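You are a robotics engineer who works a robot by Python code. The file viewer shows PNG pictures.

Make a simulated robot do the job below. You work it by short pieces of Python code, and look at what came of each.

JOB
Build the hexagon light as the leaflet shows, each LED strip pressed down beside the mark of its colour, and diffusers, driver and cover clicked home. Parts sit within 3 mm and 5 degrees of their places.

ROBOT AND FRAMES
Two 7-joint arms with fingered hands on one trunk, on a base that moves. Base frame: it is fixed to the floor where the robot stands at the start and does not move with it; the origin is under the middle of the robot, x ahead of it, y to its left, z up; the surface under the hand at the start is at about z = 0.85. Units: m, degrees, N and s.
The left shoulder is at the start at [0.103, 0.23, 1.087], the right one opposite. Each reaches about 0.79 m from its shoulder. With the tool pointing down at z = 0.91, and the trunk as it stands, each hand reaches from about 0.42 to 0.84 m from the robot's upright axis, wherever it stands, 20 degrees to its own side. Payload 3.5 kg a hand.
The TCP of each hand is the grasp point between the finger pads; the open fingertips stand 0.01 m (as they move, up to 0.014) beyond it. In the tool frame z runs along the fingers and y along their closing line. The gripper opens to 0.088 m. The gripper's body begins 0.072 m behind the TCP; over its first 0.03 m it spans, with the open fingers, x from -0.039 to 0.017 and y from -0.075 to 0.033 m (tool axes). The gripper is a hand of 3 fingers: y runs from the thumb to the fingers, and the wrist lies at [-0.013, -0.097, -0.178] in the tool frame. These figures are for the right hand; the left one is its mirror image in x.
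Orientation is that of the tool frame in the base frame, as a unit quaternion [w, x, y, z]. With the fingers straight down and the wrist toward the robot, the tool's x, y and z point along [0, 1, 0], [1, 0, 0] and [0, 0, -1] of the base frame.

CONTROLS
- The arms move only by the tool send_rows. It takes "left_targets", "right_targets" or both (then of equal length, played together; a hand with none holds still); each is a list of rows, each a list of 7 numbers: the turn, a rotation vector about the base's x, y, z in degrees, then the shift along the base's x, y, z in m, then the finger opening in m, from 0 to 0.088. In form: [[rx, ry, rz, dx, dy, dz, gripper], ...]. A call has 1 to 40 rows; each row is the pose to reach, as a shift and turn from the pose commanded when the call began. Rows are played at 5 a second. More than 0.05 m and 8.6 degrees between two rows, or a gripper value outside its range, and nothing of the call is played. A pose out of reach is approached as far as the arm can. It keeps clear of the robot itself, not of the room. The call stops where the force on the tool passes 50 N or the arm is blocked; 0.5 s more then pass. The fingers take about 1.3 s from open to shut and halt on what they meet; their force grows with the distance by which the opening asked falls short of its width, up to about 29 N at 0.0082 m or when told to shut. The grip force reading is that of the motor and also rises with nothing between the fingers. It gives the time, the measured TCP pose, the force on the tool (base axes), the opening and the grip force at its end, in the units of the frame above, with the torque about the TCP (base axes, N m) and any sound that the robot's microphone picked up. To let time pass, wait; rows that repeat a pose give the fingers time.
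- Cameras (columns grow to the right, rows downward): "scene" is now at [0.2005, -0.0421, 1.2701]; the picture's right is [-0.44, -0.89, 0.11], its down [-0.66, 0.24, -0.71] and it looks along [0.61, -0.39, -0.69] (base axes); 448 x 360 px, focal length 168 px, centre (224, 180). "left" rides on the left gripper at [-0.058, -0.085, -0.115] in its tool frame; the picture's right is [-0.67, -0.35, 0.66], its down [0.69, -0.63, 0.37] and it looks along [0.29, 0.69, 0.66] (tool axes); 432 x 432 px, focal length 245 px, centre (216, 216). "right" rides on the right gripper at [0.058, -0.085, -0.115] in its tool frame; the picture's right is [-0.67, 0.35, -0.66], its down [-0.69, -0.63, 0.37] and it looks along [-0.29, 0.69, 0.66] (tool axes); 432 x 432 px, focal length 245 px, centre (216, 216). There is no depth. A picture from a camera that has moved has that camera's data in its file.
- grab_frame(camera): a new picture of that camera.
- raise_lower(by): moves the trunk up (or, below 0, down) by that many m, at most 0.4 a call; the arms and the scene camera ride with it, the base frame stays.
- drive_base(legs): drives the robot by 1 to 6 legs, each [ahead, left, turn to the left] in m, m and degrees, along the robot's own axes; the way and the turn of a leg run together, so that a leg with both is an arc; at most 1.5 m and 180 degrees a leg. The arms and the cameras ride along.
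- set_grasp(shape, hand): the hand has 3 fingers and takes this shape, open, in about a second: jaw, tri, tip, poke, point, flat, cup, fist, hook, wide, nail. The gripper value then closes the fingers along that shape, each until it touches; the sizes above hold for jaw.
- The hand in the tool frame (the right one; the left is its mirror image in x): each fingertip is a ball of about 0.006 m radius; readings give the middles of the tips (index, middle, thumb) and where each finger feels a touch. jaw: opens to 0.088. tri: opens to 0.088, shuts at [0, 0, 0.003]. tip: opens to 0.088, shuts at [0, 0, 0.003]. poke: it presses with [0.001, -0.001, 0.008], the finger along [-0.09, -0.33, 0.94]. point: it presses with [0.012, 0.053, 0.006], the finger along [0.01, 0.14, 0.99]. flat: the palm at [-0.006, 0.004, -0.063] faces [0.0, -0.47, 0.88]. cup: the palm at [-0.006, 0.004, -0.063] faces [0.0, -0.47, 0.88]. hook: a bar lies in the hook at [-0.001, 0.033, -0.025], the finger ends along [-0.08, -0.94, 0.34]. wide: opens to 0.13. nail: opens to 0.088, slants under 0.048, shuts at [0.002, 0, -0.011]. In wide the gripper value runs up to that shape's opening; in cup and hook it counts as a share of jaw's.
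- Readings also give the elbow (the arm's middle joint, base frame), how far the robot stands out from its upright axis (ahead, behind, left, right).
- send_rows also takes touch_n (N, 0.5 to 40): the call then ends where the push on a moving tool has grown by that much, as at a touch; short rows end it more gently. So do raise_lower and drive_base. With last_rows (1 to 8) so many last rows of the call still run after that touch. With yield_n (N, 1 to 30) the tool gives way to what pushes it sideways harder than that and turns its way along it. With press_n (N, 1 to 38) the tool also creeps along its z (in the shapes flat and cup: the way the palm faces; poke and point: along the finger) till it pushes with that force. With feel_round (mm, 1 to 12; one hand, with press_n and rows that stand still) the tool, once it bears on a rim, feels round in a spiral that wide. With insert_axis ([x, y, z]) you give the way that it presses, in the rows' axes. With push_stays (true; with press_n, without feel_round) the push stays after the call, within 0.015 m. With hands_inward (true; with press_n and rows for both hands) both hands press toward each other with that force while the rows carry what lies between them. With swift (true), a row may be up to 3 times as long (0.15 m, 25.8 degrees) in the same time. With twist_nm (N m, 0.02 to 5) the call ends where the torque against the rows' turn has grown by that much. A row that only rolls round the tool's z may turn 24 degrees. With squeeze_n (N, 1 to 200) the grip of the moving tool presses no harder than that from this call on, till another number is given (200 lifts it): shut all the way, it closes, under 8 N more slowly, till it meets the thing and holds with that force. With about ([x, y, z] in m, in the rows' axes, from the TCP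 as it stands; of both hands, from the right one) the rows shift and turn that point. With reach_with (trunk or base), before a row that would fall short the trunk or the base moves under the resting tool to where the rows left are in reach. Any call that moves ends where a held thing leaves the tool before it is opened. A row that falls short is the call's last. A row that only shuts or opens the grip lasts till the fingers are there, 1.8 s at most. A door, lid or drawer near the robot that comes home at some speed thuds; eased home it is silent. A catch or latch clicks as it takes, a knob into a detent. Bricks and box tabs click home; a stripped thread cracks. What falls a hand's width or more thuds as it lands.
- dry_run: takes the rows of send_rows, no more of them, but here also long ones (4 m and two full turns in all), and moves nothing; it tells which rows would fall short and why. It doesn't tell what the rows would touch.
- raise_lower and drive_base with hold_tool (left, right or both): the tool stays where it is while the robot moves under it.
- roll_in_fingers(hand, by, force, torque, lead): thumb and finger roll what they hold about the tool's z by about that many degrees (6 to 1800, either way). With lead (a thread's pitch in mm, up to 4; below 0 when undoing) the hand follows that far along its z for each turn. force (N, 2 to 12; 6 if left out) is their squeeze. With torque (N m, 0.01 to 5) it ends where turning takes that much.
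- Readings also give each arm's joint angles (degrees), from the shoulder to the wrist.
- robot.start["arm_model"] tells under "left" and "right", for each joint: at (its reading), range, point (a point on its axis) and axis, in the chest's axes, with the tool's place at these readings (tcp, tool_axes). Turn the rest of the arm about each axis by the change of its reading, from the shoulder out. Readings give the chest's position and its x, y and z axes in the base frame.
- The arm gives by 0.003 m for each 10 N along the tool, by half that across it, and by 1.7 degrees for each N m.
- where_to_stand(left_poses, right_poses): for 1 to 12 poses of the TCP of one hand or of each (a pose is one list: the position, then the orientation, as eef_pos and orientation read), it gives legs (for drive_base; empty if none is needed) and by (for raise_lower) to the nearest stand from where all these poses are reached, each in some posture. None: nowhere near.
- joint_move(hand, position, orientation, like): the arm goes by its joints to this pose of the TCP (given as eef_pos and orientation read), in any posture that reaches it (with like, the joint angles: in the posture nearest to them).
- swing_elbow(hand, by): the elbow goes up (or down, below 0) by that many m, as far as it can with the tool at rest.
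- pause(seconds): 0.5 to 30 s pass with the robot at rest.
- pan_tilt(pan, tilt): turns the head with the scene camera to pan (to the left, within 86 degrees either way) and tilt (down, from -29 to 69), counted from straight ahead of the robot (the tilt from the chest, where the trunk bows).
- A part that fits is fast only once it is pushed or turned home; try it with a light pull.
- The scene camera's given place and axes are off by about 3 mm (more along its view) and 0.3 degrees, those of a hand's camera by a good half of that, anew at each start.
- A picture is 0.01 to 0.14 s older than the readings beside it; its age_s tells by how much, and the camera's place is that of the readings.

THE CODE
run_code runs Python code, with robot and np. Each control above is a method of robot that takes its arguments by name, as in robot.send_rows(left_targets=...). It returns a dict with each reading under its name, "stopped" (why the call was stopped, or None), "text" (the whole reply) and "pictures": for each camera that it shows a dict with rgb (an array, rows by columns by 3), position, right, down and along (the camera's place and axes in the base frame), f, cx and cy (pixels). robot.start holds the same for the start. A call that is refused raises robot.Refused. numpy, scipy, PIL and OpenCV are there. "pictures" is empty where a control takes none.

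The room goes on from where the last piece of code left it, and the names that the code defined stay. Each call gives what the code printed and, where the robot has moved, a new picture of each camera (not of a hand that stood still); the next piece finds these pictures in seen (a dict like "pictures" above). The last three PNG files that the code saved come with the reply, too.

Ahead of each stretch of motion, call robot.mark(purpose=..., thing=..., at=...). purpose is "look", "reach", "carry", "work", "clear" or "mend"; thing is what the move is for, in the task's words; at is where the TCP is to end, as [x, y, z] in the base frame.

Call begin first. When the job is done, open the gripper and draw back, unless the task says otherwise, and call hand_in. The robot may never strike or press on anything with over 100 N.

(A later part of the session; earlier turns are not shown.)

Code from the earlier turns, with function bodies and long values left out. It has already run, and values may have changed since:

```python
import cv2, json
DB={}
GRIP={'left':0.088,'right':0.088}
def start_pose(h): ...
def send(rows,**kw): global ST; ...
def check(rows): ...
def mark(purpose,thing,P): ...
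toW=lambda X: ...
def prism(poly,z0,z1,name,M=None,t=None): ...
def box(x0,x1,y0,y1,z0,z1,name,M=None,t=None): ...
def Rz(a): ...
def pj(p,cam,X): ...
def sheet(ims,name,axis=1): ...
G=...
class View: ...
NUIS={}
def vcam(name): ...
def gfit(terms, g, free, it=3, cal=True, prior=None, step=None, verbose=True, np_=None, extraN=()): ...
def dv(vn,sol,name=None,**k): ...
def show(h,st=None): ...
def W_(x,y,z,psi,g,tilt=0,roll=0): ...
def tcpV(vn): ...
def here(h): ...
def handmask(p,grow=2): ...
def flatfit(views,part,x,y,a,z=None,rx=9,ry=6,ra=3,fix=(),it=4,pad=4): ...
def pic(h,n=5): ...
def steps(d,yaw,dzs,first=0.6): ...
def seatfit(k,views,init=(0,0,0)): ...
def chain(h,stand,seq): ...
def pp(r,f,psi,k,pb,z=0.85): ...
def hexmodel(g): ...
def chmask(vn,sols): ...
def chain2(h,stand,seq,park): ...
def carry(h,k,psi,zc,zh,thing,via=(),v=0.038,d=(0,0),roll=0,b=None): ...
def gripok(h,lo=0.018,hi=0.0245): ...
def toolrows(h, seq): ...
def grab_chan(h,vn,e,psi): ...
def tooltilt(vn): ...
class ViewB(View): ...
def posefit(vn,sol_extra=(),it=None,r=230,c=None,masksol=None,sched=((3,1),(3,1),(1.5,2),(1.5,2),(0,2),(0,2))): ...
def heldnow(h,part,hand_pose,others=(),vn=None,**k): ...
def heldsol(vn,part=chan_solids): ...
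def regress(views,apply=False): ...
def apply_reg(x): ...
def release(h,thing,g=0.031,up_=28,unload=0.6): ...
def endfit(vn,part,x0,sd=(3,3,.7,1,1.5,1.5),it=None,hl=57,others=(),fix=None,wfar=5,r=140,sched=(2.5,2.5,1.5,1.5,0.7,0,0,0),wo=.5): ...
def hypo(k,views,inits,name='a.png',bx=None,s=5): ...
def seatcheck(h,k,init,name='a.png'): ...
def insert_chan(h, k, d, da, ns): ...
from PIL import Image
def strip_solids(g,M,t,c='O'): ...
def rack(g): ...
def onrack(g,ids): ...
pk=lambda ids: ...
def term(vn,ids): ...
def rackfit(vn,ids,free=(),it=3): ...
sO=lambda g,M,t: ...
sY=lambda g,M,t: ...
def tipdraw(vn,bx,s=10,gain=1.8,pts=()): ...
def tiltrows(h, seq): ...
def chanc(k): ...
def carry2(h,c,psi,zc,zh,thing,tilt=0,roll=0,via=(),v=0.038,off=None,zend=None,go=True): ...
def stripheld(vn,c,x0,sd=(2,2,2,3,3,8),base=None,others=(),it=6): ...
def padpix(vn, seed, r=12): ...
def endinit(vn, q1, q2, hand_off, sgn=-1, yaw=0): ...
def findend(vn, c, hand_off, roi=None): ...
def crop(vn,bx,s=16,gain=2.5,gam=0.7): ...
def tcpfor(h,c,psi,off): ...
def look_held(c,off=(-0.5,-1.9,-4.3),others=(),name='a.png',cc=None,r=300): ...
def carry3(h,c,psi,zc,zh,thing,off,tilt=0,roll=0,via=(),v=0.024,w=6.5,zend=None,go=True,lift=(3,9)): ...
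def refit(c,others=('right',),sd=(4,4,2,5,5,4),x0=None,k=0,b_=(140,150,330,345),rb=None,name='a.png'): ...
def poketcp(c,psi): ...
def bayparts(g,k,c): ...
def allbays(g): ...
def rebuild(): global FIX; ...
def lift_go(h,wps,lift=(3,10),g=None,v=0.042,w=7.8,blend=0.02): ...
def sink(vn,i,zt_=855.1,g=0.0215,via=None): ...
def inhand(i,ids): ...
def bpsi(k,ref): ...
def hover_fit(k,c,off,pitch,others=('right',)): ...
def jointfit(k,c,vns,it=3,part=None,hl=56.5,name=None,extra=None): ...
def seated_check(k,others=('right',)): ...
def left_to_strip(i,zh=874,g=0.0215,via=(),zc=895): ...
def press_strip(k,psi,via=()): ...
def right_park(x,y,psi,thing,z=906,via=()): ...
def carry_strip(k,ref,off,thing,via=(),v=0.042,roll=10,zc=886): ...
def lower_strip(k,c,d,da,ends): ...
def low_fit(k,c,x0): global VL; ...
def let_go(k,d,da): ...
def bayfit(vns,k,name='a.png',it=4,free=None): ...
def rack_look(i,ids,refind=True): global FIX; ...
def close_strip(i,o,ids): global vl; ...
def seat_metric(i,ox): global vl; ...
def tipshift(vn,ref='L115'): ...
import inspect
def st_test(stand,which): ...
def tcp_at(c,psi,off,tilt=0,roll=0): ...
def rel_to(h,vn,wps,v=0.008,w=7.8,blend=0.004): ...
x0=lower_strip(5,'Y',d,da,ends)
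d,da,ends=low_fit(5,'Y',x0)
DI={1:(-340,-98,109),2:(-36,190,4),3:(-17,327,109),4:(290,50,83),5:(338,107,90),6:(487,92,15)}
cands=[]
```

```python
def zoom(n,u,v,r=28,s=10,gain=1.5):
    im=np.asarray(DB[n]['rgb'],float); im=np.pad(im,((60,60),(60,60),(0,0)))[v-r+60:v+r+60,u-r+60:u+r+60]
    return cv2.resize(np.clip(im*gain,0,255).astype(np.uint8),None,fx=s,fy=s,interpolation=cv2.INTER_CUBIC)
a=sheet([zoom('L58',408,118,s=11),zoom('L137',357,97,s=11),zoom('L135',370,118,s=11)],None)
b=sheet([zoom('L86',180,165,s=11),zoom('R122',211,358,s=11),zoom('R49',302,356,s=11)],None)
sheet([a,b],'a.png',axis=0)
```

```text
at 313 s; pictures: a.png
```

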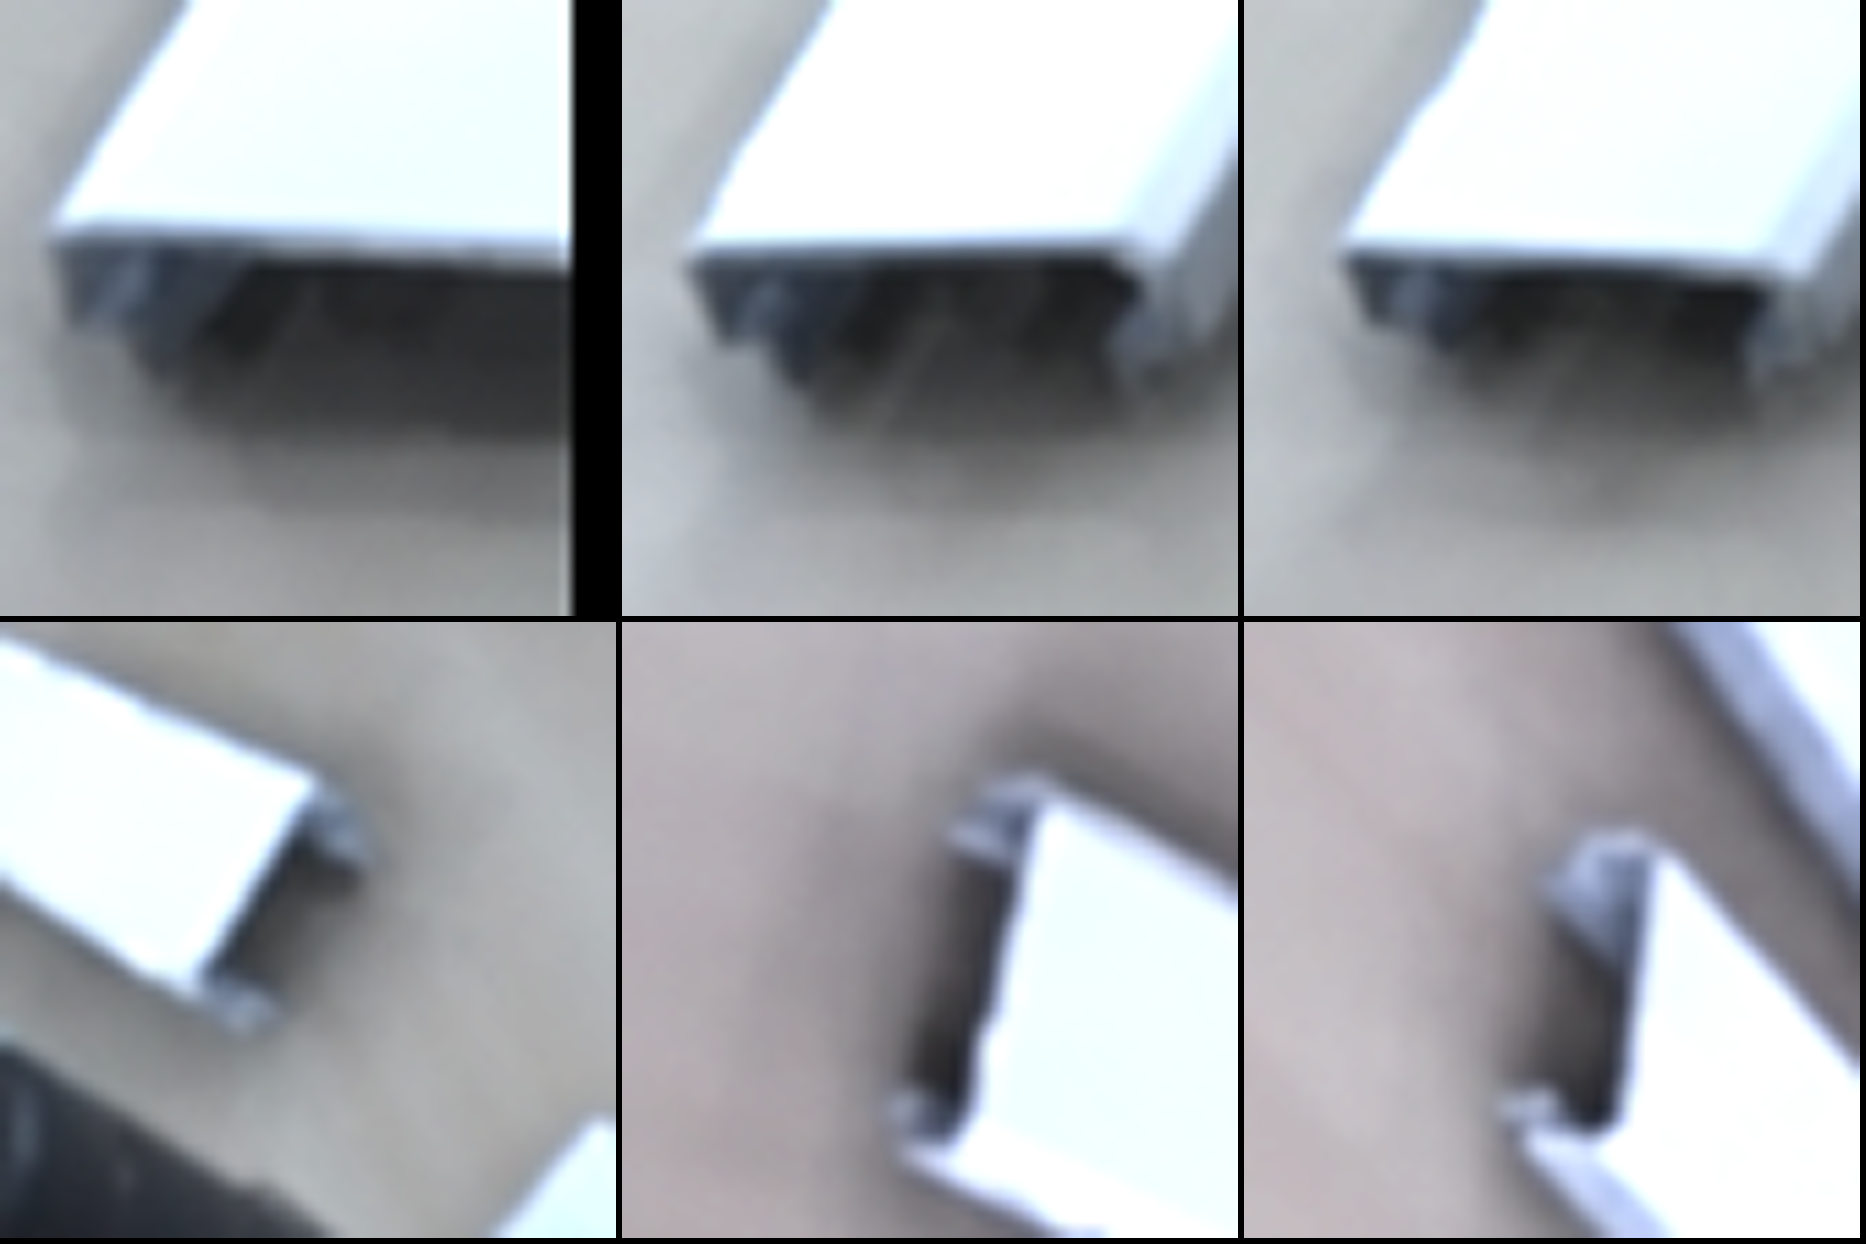

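```python
PX_=np.array([[0,0,1],[1,0,0],[0,1,0.]])
def xprism(poly,x0,x1,name,M,t): return prism(poly,x0,x1,name,M@PX_,t)
def diff_solids(g,M,t):
    W,H,c,tt,tw,h1,ts,li,lo,L,Ll=[g['d_'+k] for k in 'W H c tt tw h1 ts li lo L Ll'.split()]
    S_=[xprism([(-W,H-tt-.01-c),(W,H-tt-.01-c),(W,H-c),(W-c,H),(-W+c,H),(-W,H-c)],-L,L,'dtop',M,t)]
    for s in (1,-1):
        y=sorted((s*(W-tw),s*W)); S_.append(box(-L,L,y[0],y[1],h1,H-tt-c-.01,'dside',M,t))
        y=sorted((s*li,s*(W-tw))); S_.append(box(-Ll,Ll,y[0],y[1],h1,h1+ts,'dstep',M,t))
        y=sorted((s*li,s*lo)); S_.append(box(-Ll,Ll,y[0],y[1],0,h1,'dlip',M,t))
    return S_
G.update(d_W=12.,d_H=10.,d_c=.6,d_tt=.6,d_tw=1.,d_h1=3.,d_ts=1.,d_li=8.8,d_lo=10.,d_L=57.,d_Ll=57.)
for i,(x,y,a) in DI.items(): G['d%dx'%i],G['d%dy'%i],G['d%da'%i]=float(x),float(y),float(a)
def dloose(g,i): return diff_solids(g,Rz(g['d%da'%i]),np.array([g['d%dx'%i],g['d%dy'%i],g['zt']]))
def dshow(vn,sol,m=8,mx=900,gain=1.3):
    q=np.vstack([pj(DB[vn],vcam(vn),s['V'])[0] for s in sol]); b=np.r_[q.min(0)-m,q.max(0)+m].astype(int); b=np.clip(b,0,[DB[vn]['rgb'].shape[1],DB[vn]['rgb'].shape[0]]*2)
    s=max(1,int(min(10,mx/max(b[2]-b[0],b[3]-b[1],1)))); return dv(vn,sol,s=s,gain=gain,bx=tuple(b))
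e,sol=flatfit(['L148','L107','L135'],diff_solids,*DI[1],rx=9,ry=8,ra=5); G['d1x'],G['d1y'],G['d1a']=e
sheet([dshow(v,sol,mx=620) for v in ('L148','L107','L135')],'a.png')
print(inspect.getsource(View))
```

```text
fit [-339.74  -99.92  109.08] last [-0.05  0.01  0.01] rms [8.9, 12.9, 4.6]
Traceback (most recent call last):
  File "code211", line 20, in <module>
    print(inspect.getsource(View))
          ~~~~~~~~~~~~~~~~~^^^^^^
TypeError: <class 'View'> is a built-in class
at 313 s; pictures: a.png
```

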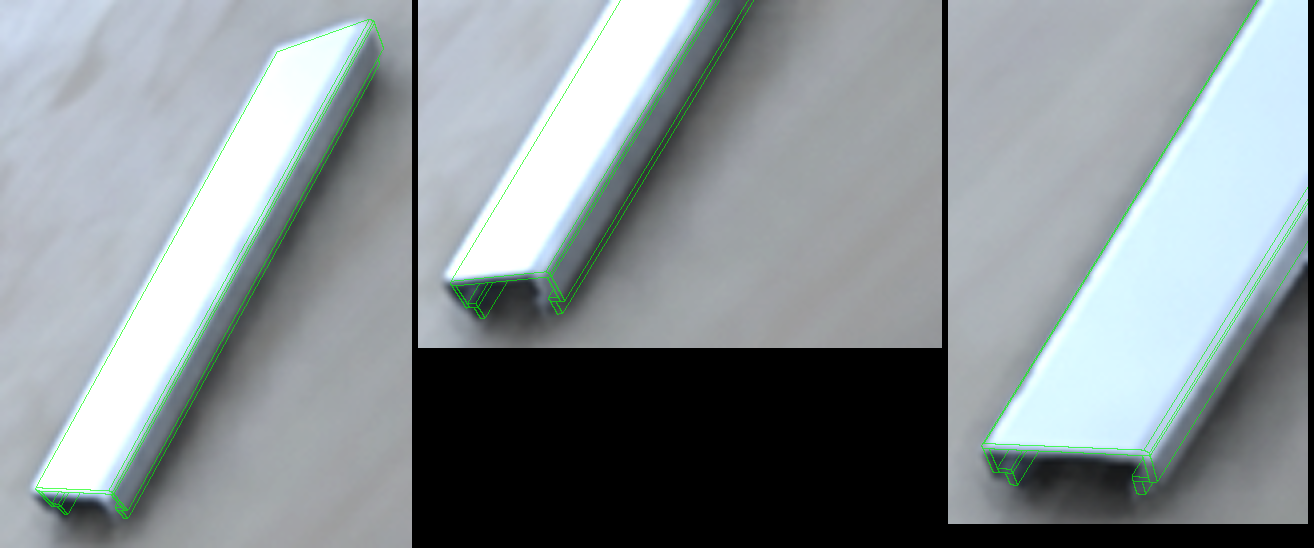

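```python
def dsh(g,M,t): return diff_solids(g,M,t)+[box(-g['d_L'],g['d_L'],-g['d_li'],g['d_li'],-.05,0.02,'shadow',M,t)]
def dloose(g,i,sh=True): return (dsh if sh else diff_solids)(g,Rz(g['d%da'%i]),np.array([g['d%dx'%i],g['d%dy'%i],g['zt']]))
VW={1:['L58','L137','L135','L148','L107','L111'],2:['L84','L78','L168','L170','L166'],3:['L86','R19'],4:['R122','R142','L140'],5:['R49','L143'],6:['R31','R3']}
for i in (2,3,4,5,6):
    e,sol=flatfit(VW[i][:2],diff_solids,*DI[i],rx=9,ry=8,ra=5); G['d%dx'%i],G['d%dy'%i],G['d%da'%i]=e
sheet([sheet([dshow(v,dloose(G,i),mx=380) for i in ii for v in VW[i]],None) for ii in ((2,),(3,4),(5,6))],'a.png',axis=0)
```

```text
fit [-35.58 192.74   4.03] last [0.   0.01 0.01] rms [5.9, 5.0]
fit [-17.07 333.31 108.01] last [-0.  0. -0.] rms [6.2, 5.4]
fit [291.25  52.35  82.88] last [ 0.    0.05 -0.  ] rms [5.2, 3.9]
fit [340.26 109.3   90.44] last [ 0.    0.02 -0.  ] rms [4.4, 18.2]
fit [487.11  90.79  13.94] last [-0.03 -0.02 -0.  ] rms [6.0, 2.5]
at 313 s; pictures: a.png
```

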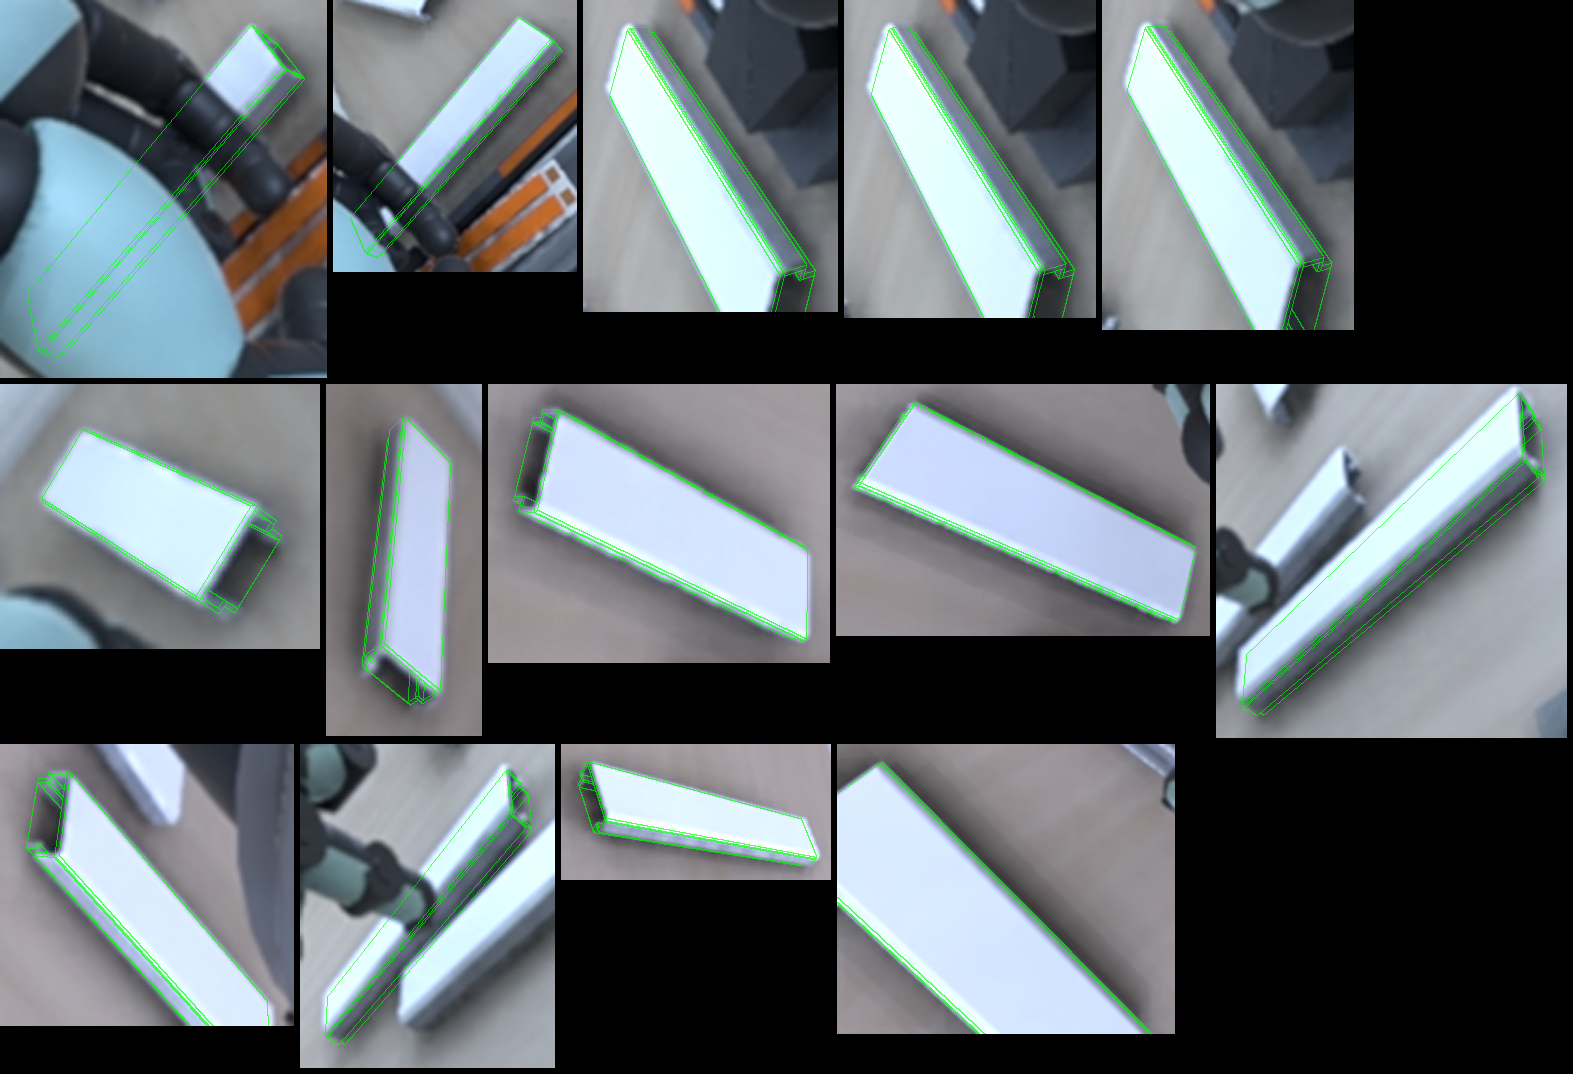

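```python
VW={1:['L58','L137','L135','L148','L107'],2:['L78','L168','L170'],3:['L86','R19'],4:['R122','R142','L140'],5:['R49'],6:['R31']}
G['d_H']=12.; G['d_h1']=3.5
shape=['d_W','d_H','d_c','d_h1','d_L','d_lo','d_li','d_tw']
def dterm(vn,i,keys): return (vn,lambda g,i=i:dloose(g,i),['d%d'%i+q for q in 'xya']+keys,dict(pad=3))
N0={k:v.copy() for k,v in NUIS.items()}
terms=[dterm(vn,i,shape) for i in VW for vn in VW[i]]+[(vn,lambda g:hexmodel(g),[],dict(pad=3)) for vn in ['L78','L168','L170','L86','R122','L140','R142']]
free=shape+['d%d'%i+q for i in VW for q in 'xya']
import time; t0=time.time()
gfit(terms,G,free,it=6,cal=False,prior={'d_c':(.8,.5),'d_lo':(10,.5),'d_li':(8.8,.5),'d_tw':(1,.3)},np_=np.array([1.2,1.2,1.2,.15,.15,.15]),step={'d%da'%i:.3 for i in VW}); print(time.time()-t0)
sheet([sheet([dshow(v,dloose(G,i),mx=380) for i in ii for v in VW[i]],None) for ii in ((1,),(2,3),(4,5,6))],'a.png',axis=0)
```

```text
d_W=11.83(0.02) d_H=12.47(0.04) d_c=1.55(0.03) d_h1=4.07(0.07) d_L=56.75(0.03) d_lo=12.05(0.04) d_li=7.69(0.10) d_tw=1.88(0.09) d1x=-339.92(0.10) d1y=-99.24(0.11) d1a=108.94(0.03) d2x=-35.33(0.07) d2y=191.13(0.06) d2a=3.96(0.04) d3x=-16.24(0.12) d3y=330.84(0.19) d3a=107.89(0.08) d4x=291.27(0.07) d4y=51.68(0.07) d4a=82.80(0.02) d5x=341.31(0.39) d5y=108.15(0.45) d5a=90.14(0.07) d6x=486.78(0.27) d6y=90.58(0.31) d6a=13.90(0.12)
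rms ['L58 4.9', 'L137 4.2', 'L135 3.8', 'L148 5.3', 'L107 4.9', 'L78 3.7', 'L168 4.5', 'L170 4.2', 'L86 4.8', 'R19 3.7', 'R122 3.5', 'R142 2.6', 'L140 5.5', 'R49 2.9', 'R31 3.4', 'L78 3.8', 'L168 9.7', 'L170 9.8', 'L86 3.7', 'R122 5.6', 'L140 3.7', 'R142 4.4'] last step 0.57
148.2042589187622
at 313 s; pictures: a.png
```

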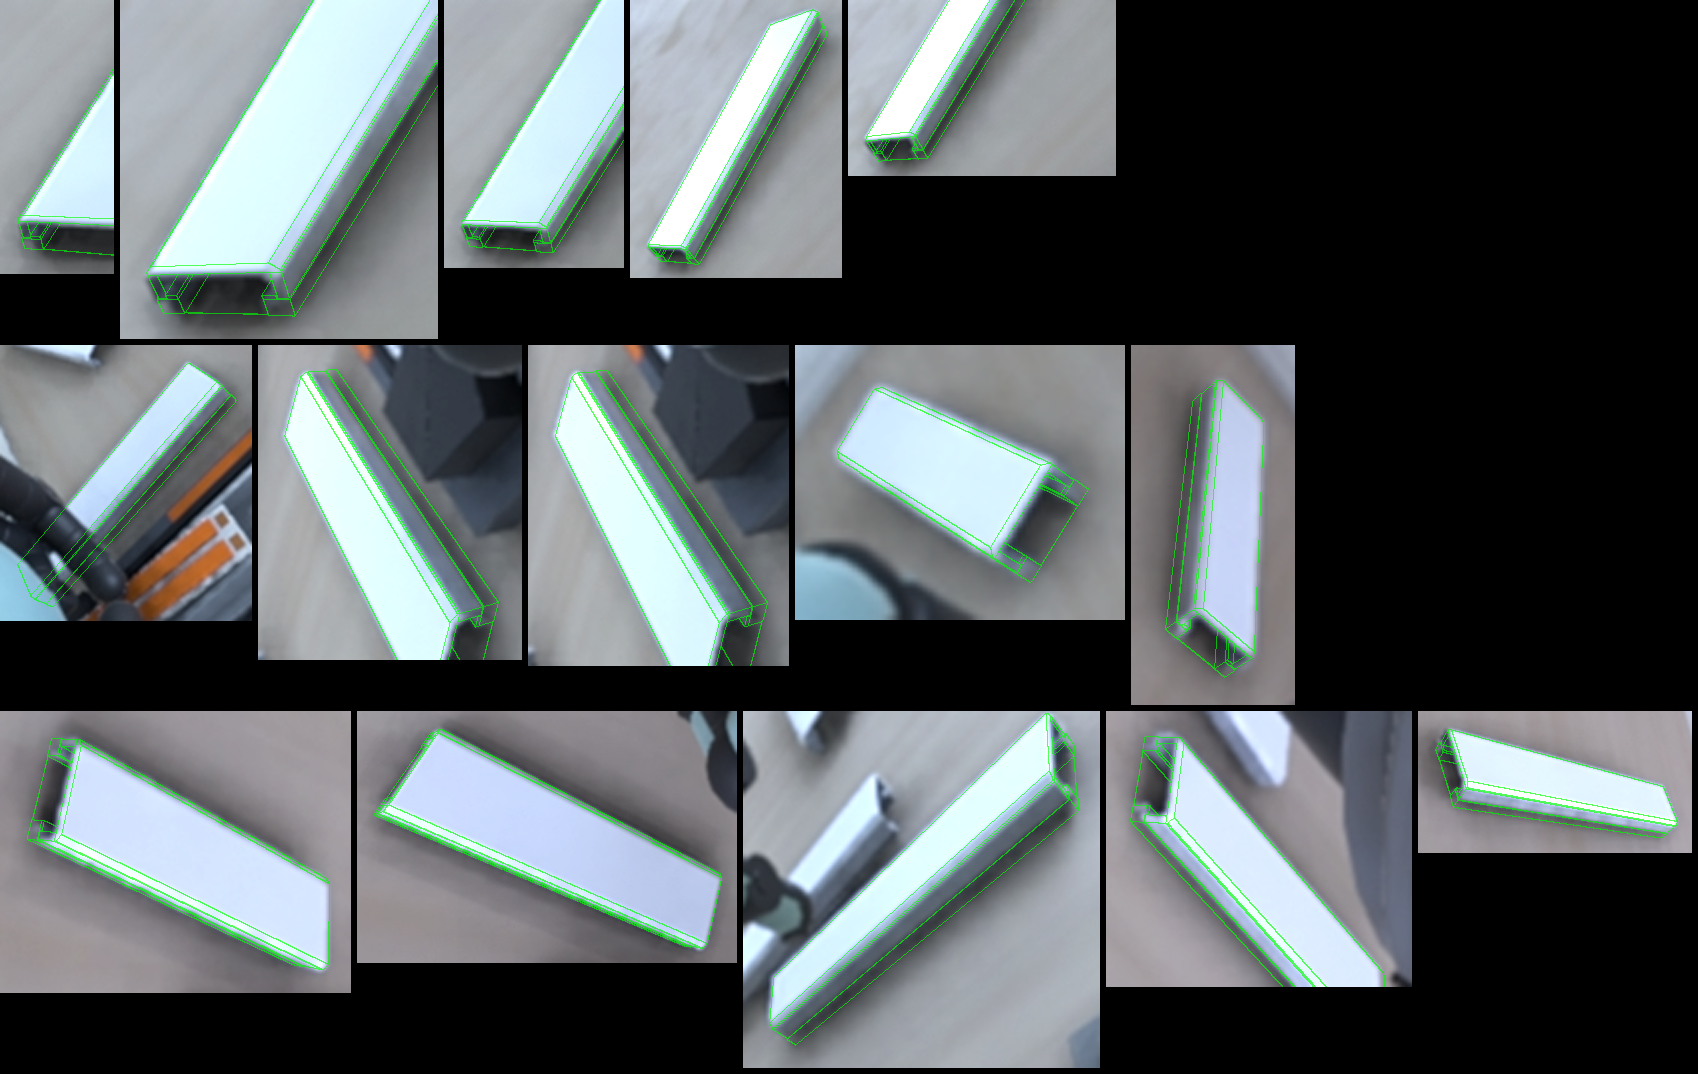

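```python
G.update(d_lo=10.,d_li=8.6,d_tw=1.2,d_W=11.9,d_tt=0.05,d_Ll=56.7)
def zo(n,i,u,v,r=26,s=12,gain=2.2,sol=None):
    b=(max(u-r,0),max(v-r,0),min(u+r,432),min(v+r,432)); return sheet([dv(n,[],s=s,gain=gain,bx=b),dv(n,sol or dloose(G,i,False),s=s,gain=gain,bx=b)],None,axis=0)
sheet([zo('L137',1,357,97),zo('L135',1,370,118),zo('R49',5,302,356,r=24,gain=1.4)],'a.png')
```

```text
at 313 s; pictures: a.png
```

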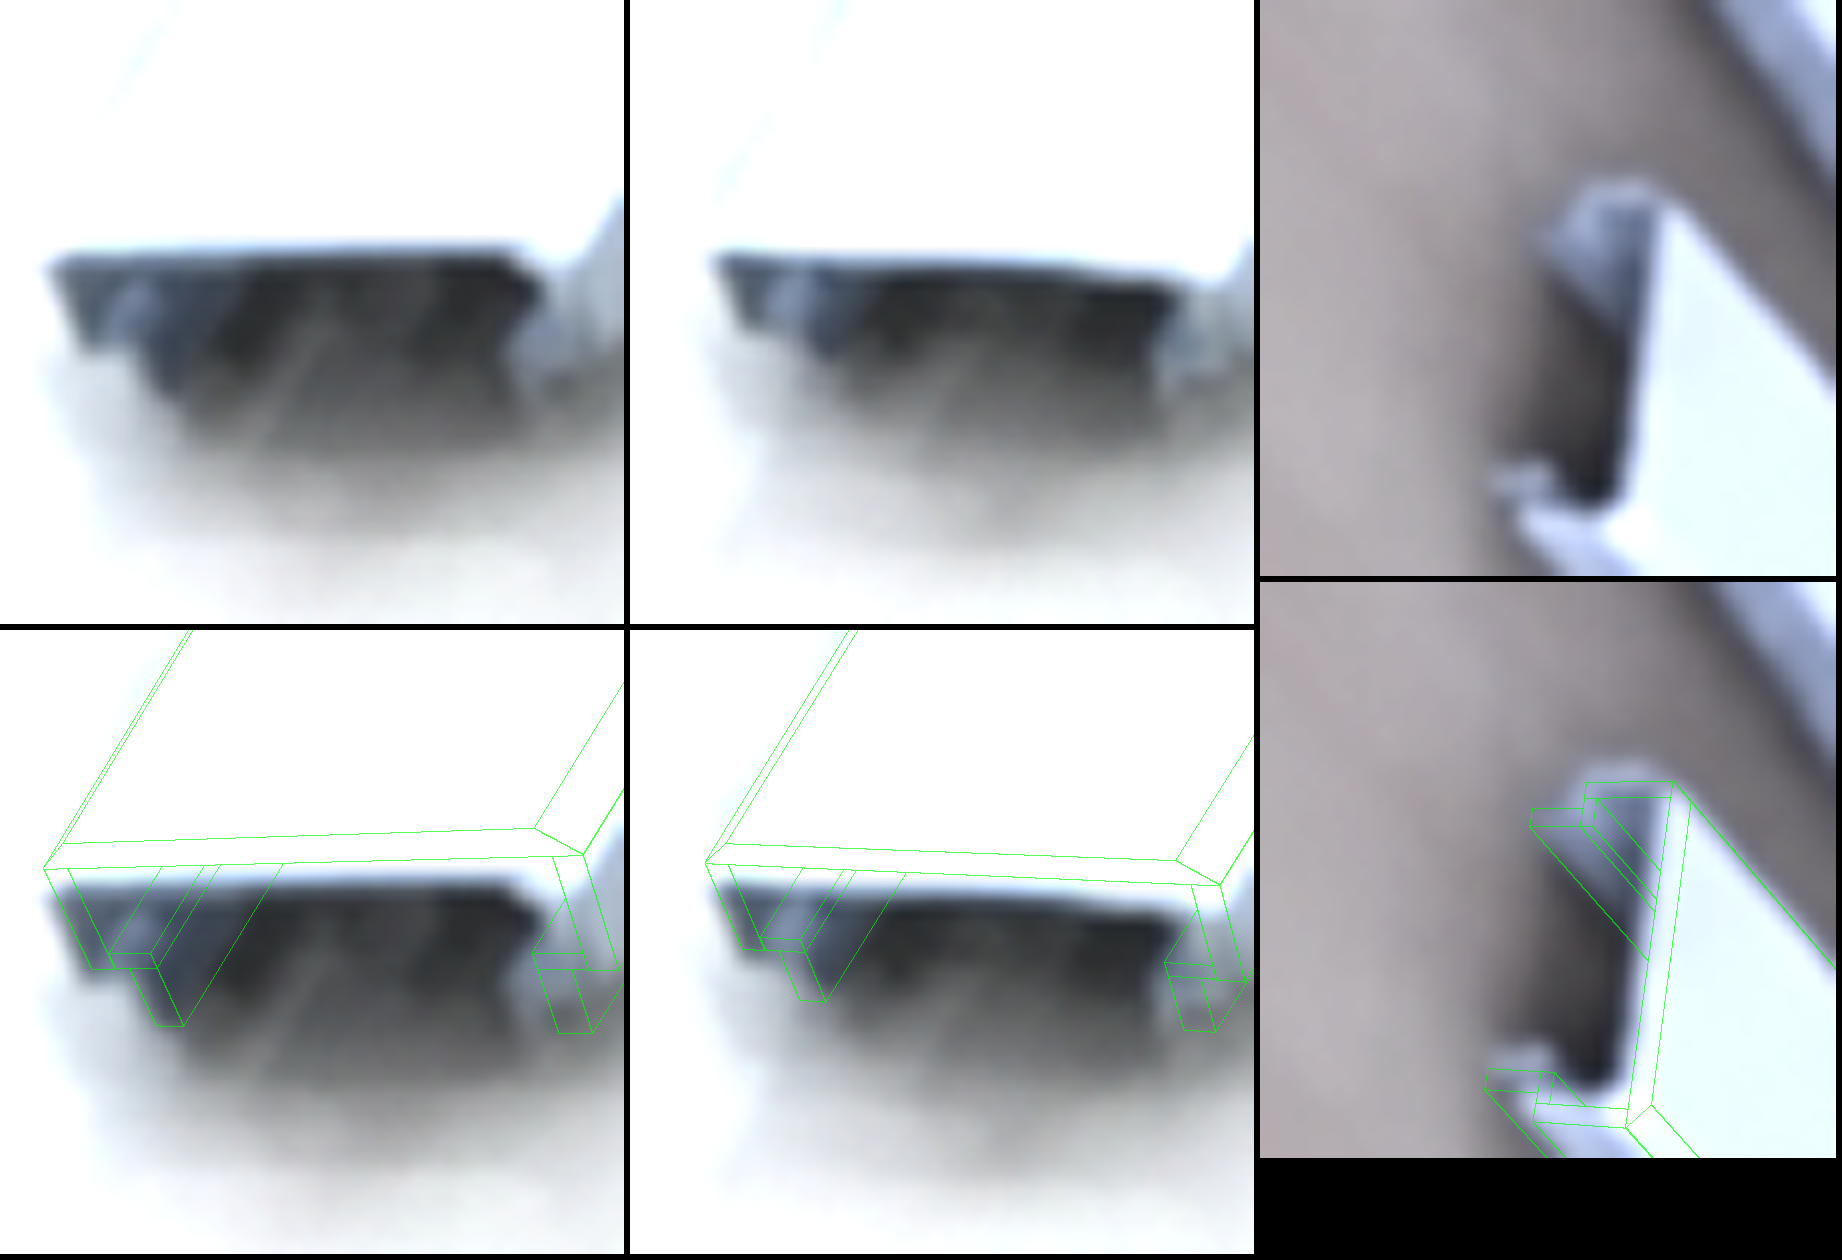

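```python
for n,p in DB.items():
    s=p.get('st')
    if not s or n[0] not in 'LR': continue
    h='left' if n[0]=='L' else 'right'
    if s.get(h+'_shape') in ('jaw','tip','tri'):
        t=np.array(s[h+'_fingertips'])*1000; print(n,s[h+'_shape'],'t %.1f w %.1f ff %.1f'%(s['time_s'],s[h+'_width']*1000,s[h+'_finger_force']),t.round(1).tolist(),s.get(h+'_touch'),'z',tcpV(n)[0].round(1))
```

```text
L0 jaw t 0.0 w 87.6 ff 0.1 [[-4.7, 48.9, 2.0], [9.2, 49.8, 2.7], [0.4, -50.4, 1.4]] None z [-253.1 -107.6 1140.6]
R0 jaw t 0.0 w 87.7 ff 0.1 [[5.0, 49.0, 2.2], [-8.8, 50.6, 2.8], [-0.2, -49.9, 0.2]] None z [ 127.6  -18.1 1081.3]
L2 jaw t 3.5 w 87.6 ff 0.0 [[-4.7, 48.9, 2.0], [9.2, 49.8, 2.7], [0.4, -50.4, 1.4]] None z [ -39.8   76.4 1140.9]
R2 jaw t 3.5 w 87.8 ff 0.0 [[5.0, 49.0, 2.2], [-8.8, 50.6, 2.8], [-0.2, -49.9, 0.2]] None z [ 344.3    0.4 1081.5]
R3 jaw t 7.4 w 51.6 ff 0.1 [[4.9, 32.1, 2.9], [-8.9, 32.0, 2.8], [-0.6, -31.6, 2.4]] None z [460.8 166.4 906.8]
L3 jaw t 7.4 w 51.5 ff 0.2 [[-5.2, 32.4, 3.4], [8.3, 32.2, 2.9], [0.3, -33.7, 1.6]] None z [-257.9   50.2  992.4]
R4 jaw t 8.8 w 37.6 ff 0.0 [[5.1, 23.6, 3.3], [-9.5, 25.1, 3.1], [-0.1, -24.9, 2.0]] None z [465.  172.5 861.9]
R5 jaw t 10.4 w 38.5 ff 0.1 [[5.6, 24.5, 3.2], [-9.5, 25.1, 3.1], [0.1, -26.2, 2.1]] None z [463.9 174.7 858.8]
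R6 jaw t 11.8 w 20.8 ff 8.0 [[4.7, 14.7, 2.7], [-8.8, 15.2, 3.3], [0.1, -17.9, 2.3]] [[0.0054, 0.0111, 0.0043], [-0.0081, 0.0105, 0.0037], [0.0, -0.0131, 0.0026]] z [461.8 173.7 861.9]
R7 jaw t 14.4 w 4.5 ff 0.0 [[4.9, 8.4, 3.2], [-8.0, 8.3, 3.1], [0.3, -9.1, 3.4]] None z [161.9 115.4 924.5]
L7 jaw t 14.4 w 51.5 ff 0.0 [[-5.2, 32.4, 3.4], [8.3, 32.2, 2.9], [0.3, -33.7, 1.6]] None z [-256.6   49.2  992.2]
L8 jaw t 16.9 w 51.5 ff 0.0 [[-5.2, 32.4, 3.4], [8.3, 32.2, 2.9], [0.3, -33.7, 1.6]] None z [-257.4   50.5  990.7]
L10 jaw t 21.2 w 51.5 ff 0.1 [[-5.2, 32.4, 3.4], [8.3, 32.2, 2.9], [0.3, -33.7, 1.6]] None z [-257.2   49.8  989.9]
L12 jaw t 26.0 w 51.5 ff 0.0 [[-5.2, 32.4, 3.4], [8.3, 32.2, 2.9], [0.3, -33.7, 1.6]] None z [-259.3   50.1  991.8]
L13 jaw t 27.3 w 51.5 ff 0.1 [[-5.2, 32.4, 3.4], [8.3, 32.2, 2.9], [0.3, -33.7, 1.6]] None z [-258.1   50.   990.6]
L14 jaw t 28.9 w 51.5 ff 0.0 [[-5.2, 32.4, 3.4], [8.3, 32.2, 2.9], [0.3, -33.7, 1.6]] None z [-258.1   50.1  990.6]
L15 jaw t 30.9 w 51.5 ff 0.1 [[-5.2, 32.4, 3.4], [8.3, 32.2, 2.9], [0.3, -33.7, 1.6]] None z [-258.3   50.1  990.6]
L16 jaw t 33.1 w 51.5 ff 0.1 [[-5.2, 32.4, 3.4], [8.3, 32.2, 2.9], [0.3, -33.7, 1.6]] None z [-258.7   50.2  990.9]
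L19 jaw t 45.6 w 51.5 ff 0.1 [[-5.2, 32.4, 3.4], [8.3, 32.2, 2.9], [0.3, -33.7, 1.6]] None z [-258.4   50.3  991. ]
L30 jaw t 58.0 w 51.5 ff 0.1 [[-5.2, 32.4, 3.4], [8.3, 32.2, 2.9], [0.3, -33.7, 1.6]] None z [-310.3  -90.6  990.6]
at 313 s; pictures: none, as the robot has not moved
```

```python
G.update(d_lo=9.8,d_li=8.3,d_tw=1.2,d_W=11.9,d_tt=0.05,d_Ll=56.7,d_H=12.4,d_h1=3.9)
DOFF=np.array([0.,-0.8,10.2])
def dpsi(i,ref): a=G['d%da'%i]; return a+180*round((ref-a)/180)
def dcen(i): return np.array([G['d%dx'%i],G['d%dy'%i],G['zt']])
P,a_=here('left'); R0=start_pose('left')[1]; g=0.0215
psi=dpsi(1,-70); T=tcp_at(dcen(1),psi,DOFF); print(T,psi)
rows=lift_go('left',[(toW([P[0],P[1],895]),R0,g),W_(T[0]+8,T[1]+5,895,psi,0.034),W_(T[0],T[1],884,psi,0.034)],g=g,w=8)
o=check(rows)
if 'every row' in o['text']:
    mark('reach','diffuser',toW(T)); send(rows)
    press_strip(5,75)
```

```text
[-339.1611  -98.9774  859.0905] -71.06095827637239
11 rows; every row is in reach
left cam [-339.5  -97.9  883.4] rd [-339.5  -97.2  883.9] psi -71.47 zax [-0.09 -0.05] w 0.032 ff 0.0 F [ 1.1 -0.5 -0.1] Tq [0. 0. 0.] q [23, 90, -6, 129, 127, -68, -12] stop None t 316.3
6 rows; every row is in reach
right cam [-105.8   62.6  880.3] rd [-106.6   64.   880.3] psi 75.14 zax [-0.24 -0.2 ] w 0.0 ff 0.1 F [ 0.5  0.8 -0.1] Tq [0.02 0.04 0.  ] q [87, 39, -59, 87, 108, -73, 8] stop None t 317.9
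   off -1.4 -1.8 z 880.3
right cam [-108.3   60.1  876.5] rd [-107.5   62.2  876.6] psi 75.12 zax [-0.18 -0.11] w 0.0 ff 0.1 F [-0.3  1.1  2.9] Tq [-0.01 -0.01  0.01] q [86, 38, -59, 88, 107, -72, 8] stop stopped in row 6 (right hand): the force on the tool changed by as much as was asked; the commanded pose now lies on the row's line, as far along as the tool got t 319.5
    {'right_touch': [[0.0043, 0.0021, 0.0089], None, None], 'heard': 'snap', 'stopped in row 6 (right hand)': "the force on the tool changed by as much as was asked; the commanded pose now lies on the row's line, as far along as the tool got"}
at 320 s; pictures: scene, right, left
```

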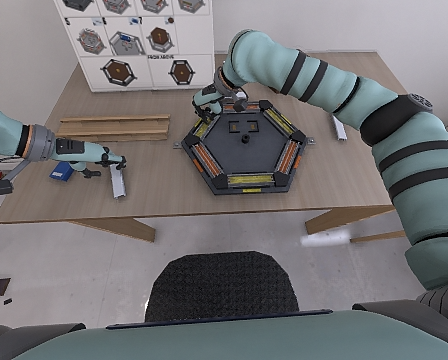

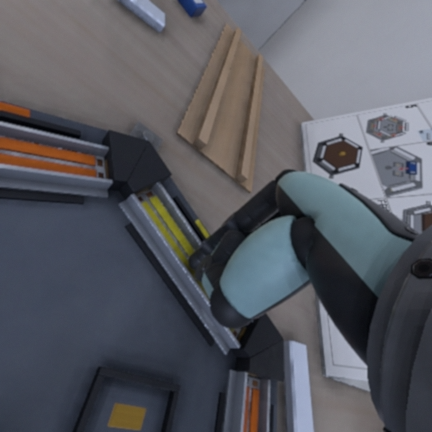

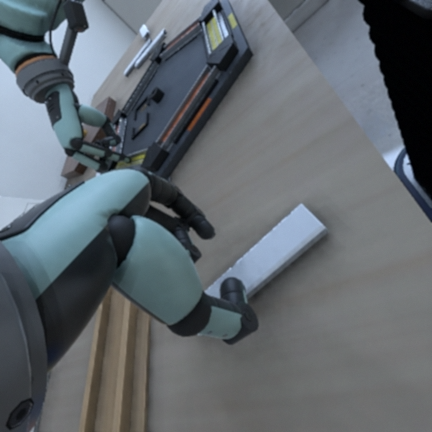

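```python
G['t5z']=0.1; rebuild()
right_park(70,5,83,'yellow LED strip',z=906)
mark('reach','diffuser',toW(T))
ST=robot.set_grasp(shape='jaw',hand='left'); GRIP['left']=0.088; show('left'); print(ST['left_fingertips'])
vl=pic('left'); posefit(vl,dloose(G,1),c=np.array([-100,0,865.]),r=420)
e,sol=flatfit([vl],dsh,G['d1x'],G['d1y'],G['d1a'],rx=4,ry=4,ra=2); G['d1x'],G['d1y'],G['d1a']=e
P,R=tcpV(vl); print(P,R.T@(dcen(1)-P))
sheet([dshow(vl,sol)],'a.png')
```

```text
9 rows; every row is in reach
right cam [ 70.5   4.7 904. ] rd [ 71.    5.1 902.8] psi 82.97 zax [0.07 0.24] w 0.0 ff 0.1 F [-0.8 -0.5 -0.9] Tq [-0.01  0.03 -0.01] q [72, 69, -47, 108, 128, -78, -10] stop None t 321.7
left cam [-339.5  -99.6  882.6] rd [-338.2  -98.2  882.5] psi -71.43 zax [-0.09  0.02] w 0.0793 ff 0.1 F [-0.6 -0.3  1.4] Tq [0.03 0.01 0.04] q [23, 90, -6, 129, 127, -68, -12] stop None t 322.6
[[-0.0044, 0.0475, 0.003], [0.0087, 0.0432, 0.0038], [-0.0009, -0.049, 0.0025]]
fit [-340.51  -99.6   108.64] last [ 0.05 -0.14 -0.02] rms [4.3]
[-338.9474  -98.9904  883.6945] [-0.1257 -1.6227 34.8064]
at 323 s; pictures: scene, right, left, a.png
```

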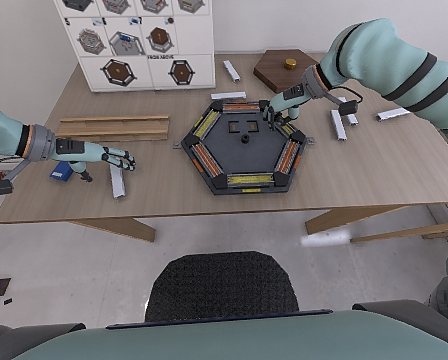

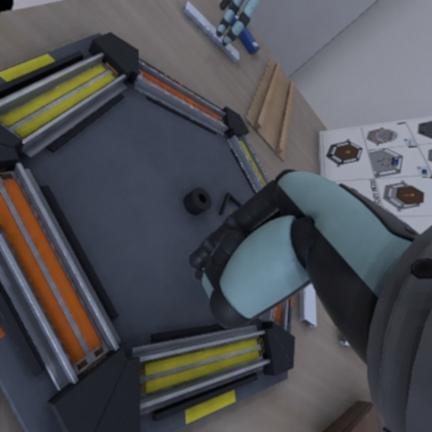

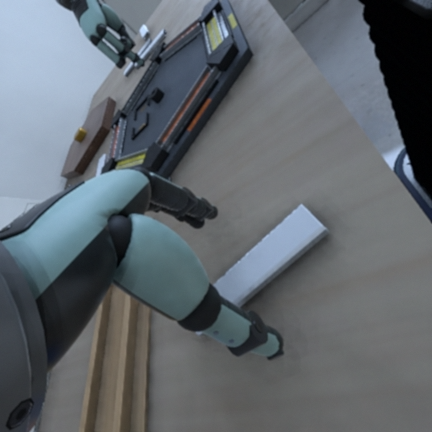

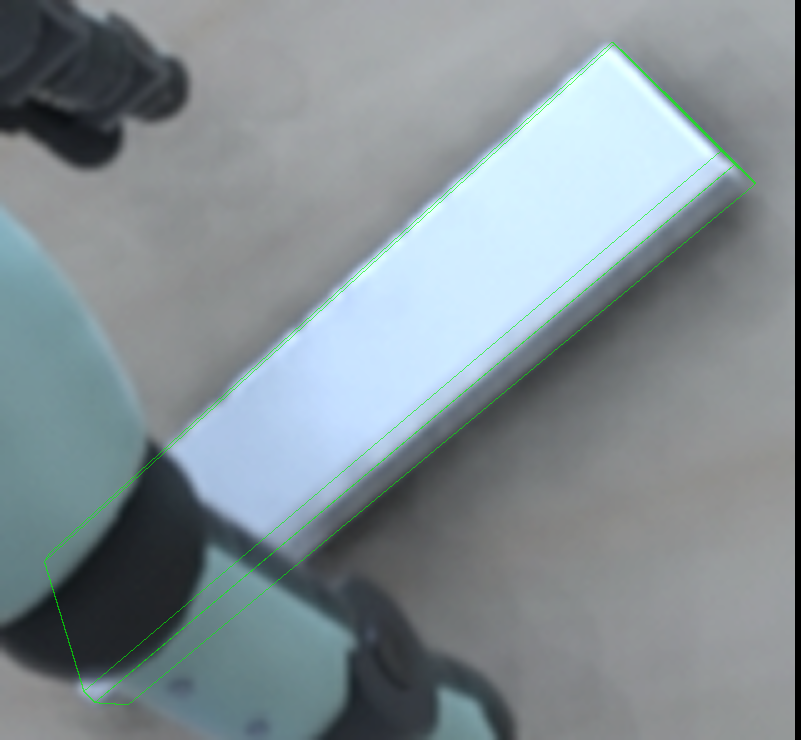

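```python
psi=dpsi(1,-70); T=tcp_at(dcen(1),psi,DOFF)
rows=rel_to('left',vl,[W_(T[0],T[1],868,psi,0.036),W_(T[0],T[1],T[2]+0.3,psi,0.033)],v=0.006); print(np.round(rows['left_targets'],4))
o=check(rows)
if 'every row' in o['text']: send(rows); print(ST['left_fingertips'])
```

```text
[[-0.0131  0.015   0.0121  0.      0.0001 -0.0026  0.0793]
 [-0.0393  0.0451  0.0363  0.      0.0004 -0.0079  0.0618]
 [-0.0649  0.0744  0.0598  0.      0.0007 -0.0132  0.0447]
 [-0.0775  0.0888  0.0714  0.      0.0009 -0.0185  0.0353]
 [-0.0779  0.0894  0.0719  0.      0.0009 -0.0225  0.0336]
 [-0.0779  0.0894  0.0719  0.      0.0009 -0.0243  0.033 ]]
6 rows; every row is in reach
left cam [-339.2  -99.1  860. ] rd [-339.3  -98.   860.6] psi -71.44 zax [-0.03 -0.02] w 0.0353 ff 1.0 F [0.9 0.1 4.1] Tq [-0.01 -0.06 -0.02] q [22, 88, -9, 129, 123, -67, -13] stop None t 327.2
    {'left_touch': [[-0.008, 0.0251, 0.0104], [0.0057, 0.022, 0.0096], [-0.003, -0.0276, 0.0102]]}
[[-0.0046, 0.0244, 0.0041], [0.0093, 0.0229, 0.0035], [-0.0004, -0.0261, 0.0029]]
at 327 s; pictures: scene, left
```

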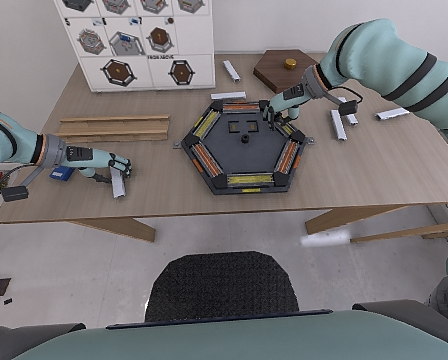

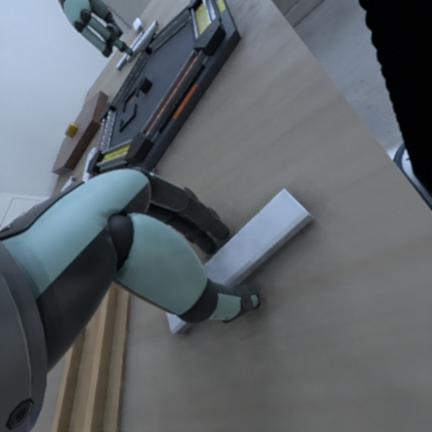

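```python
send(toolrows('left',[(0,0,1.8,0.030),(0,0,1.8,0.0)]),squeeze_n=3); print(ST['left_fingertips'])
vl=pic('left'); m_=handmask(DB[vl]); im=np.asarray(DB[vl]['rgb']).astype(np.uint8).copy(); im=cv2.resize(np.clip(im*1.5,0,255).astype(np.uint8),None,fx=3,fy=3,interpolation=cv2.INTER_CUBIC)
cs,_=cv2.findContours(cv2.resize(m_.astype(np.uint8),None,fx=3,fy=3,interpolation=cv2.INTER_NEAREST),cv2.RETR_LIST,cv2.CHAIN_APPROX_NONE); cv2.drawContours(im,cs,-1,(255,0,0),1)
Image.fromarray(im).save('a.png')
```

```text
left cam [-338.7  -99.1  861.9] rd [-339.3  -99.   860. ] psi -71.39 zax [-0.01 -0.  ] w 0.0192 ff 3.2 F [ 0.6 -0.5  1.7] Tq [-0.   -0.02  0.01] q [22, 88, -9, 129, 123, -67, -13] stop stopped in row 2 (left hand): the held thing left the tool; the commanded pose is now the measured one t 328.3
    {'left_touch': [[-0.005, 0.012, 0.0028], [0.0087, 0.0116, 0.0045], [-0.0002, -0.0114, 0.0032]], 'stopped in row 2 (left hand)': 'the held thing left the tool; the commanded pose is now the measured one'}
[[-0.0056, 0.0164, 0.0034], [0.0086, 0.0167, 0.0036], [0.0, -0.0184, 0.0035]]
at 328 s; pictures: scene, left, a.png
```

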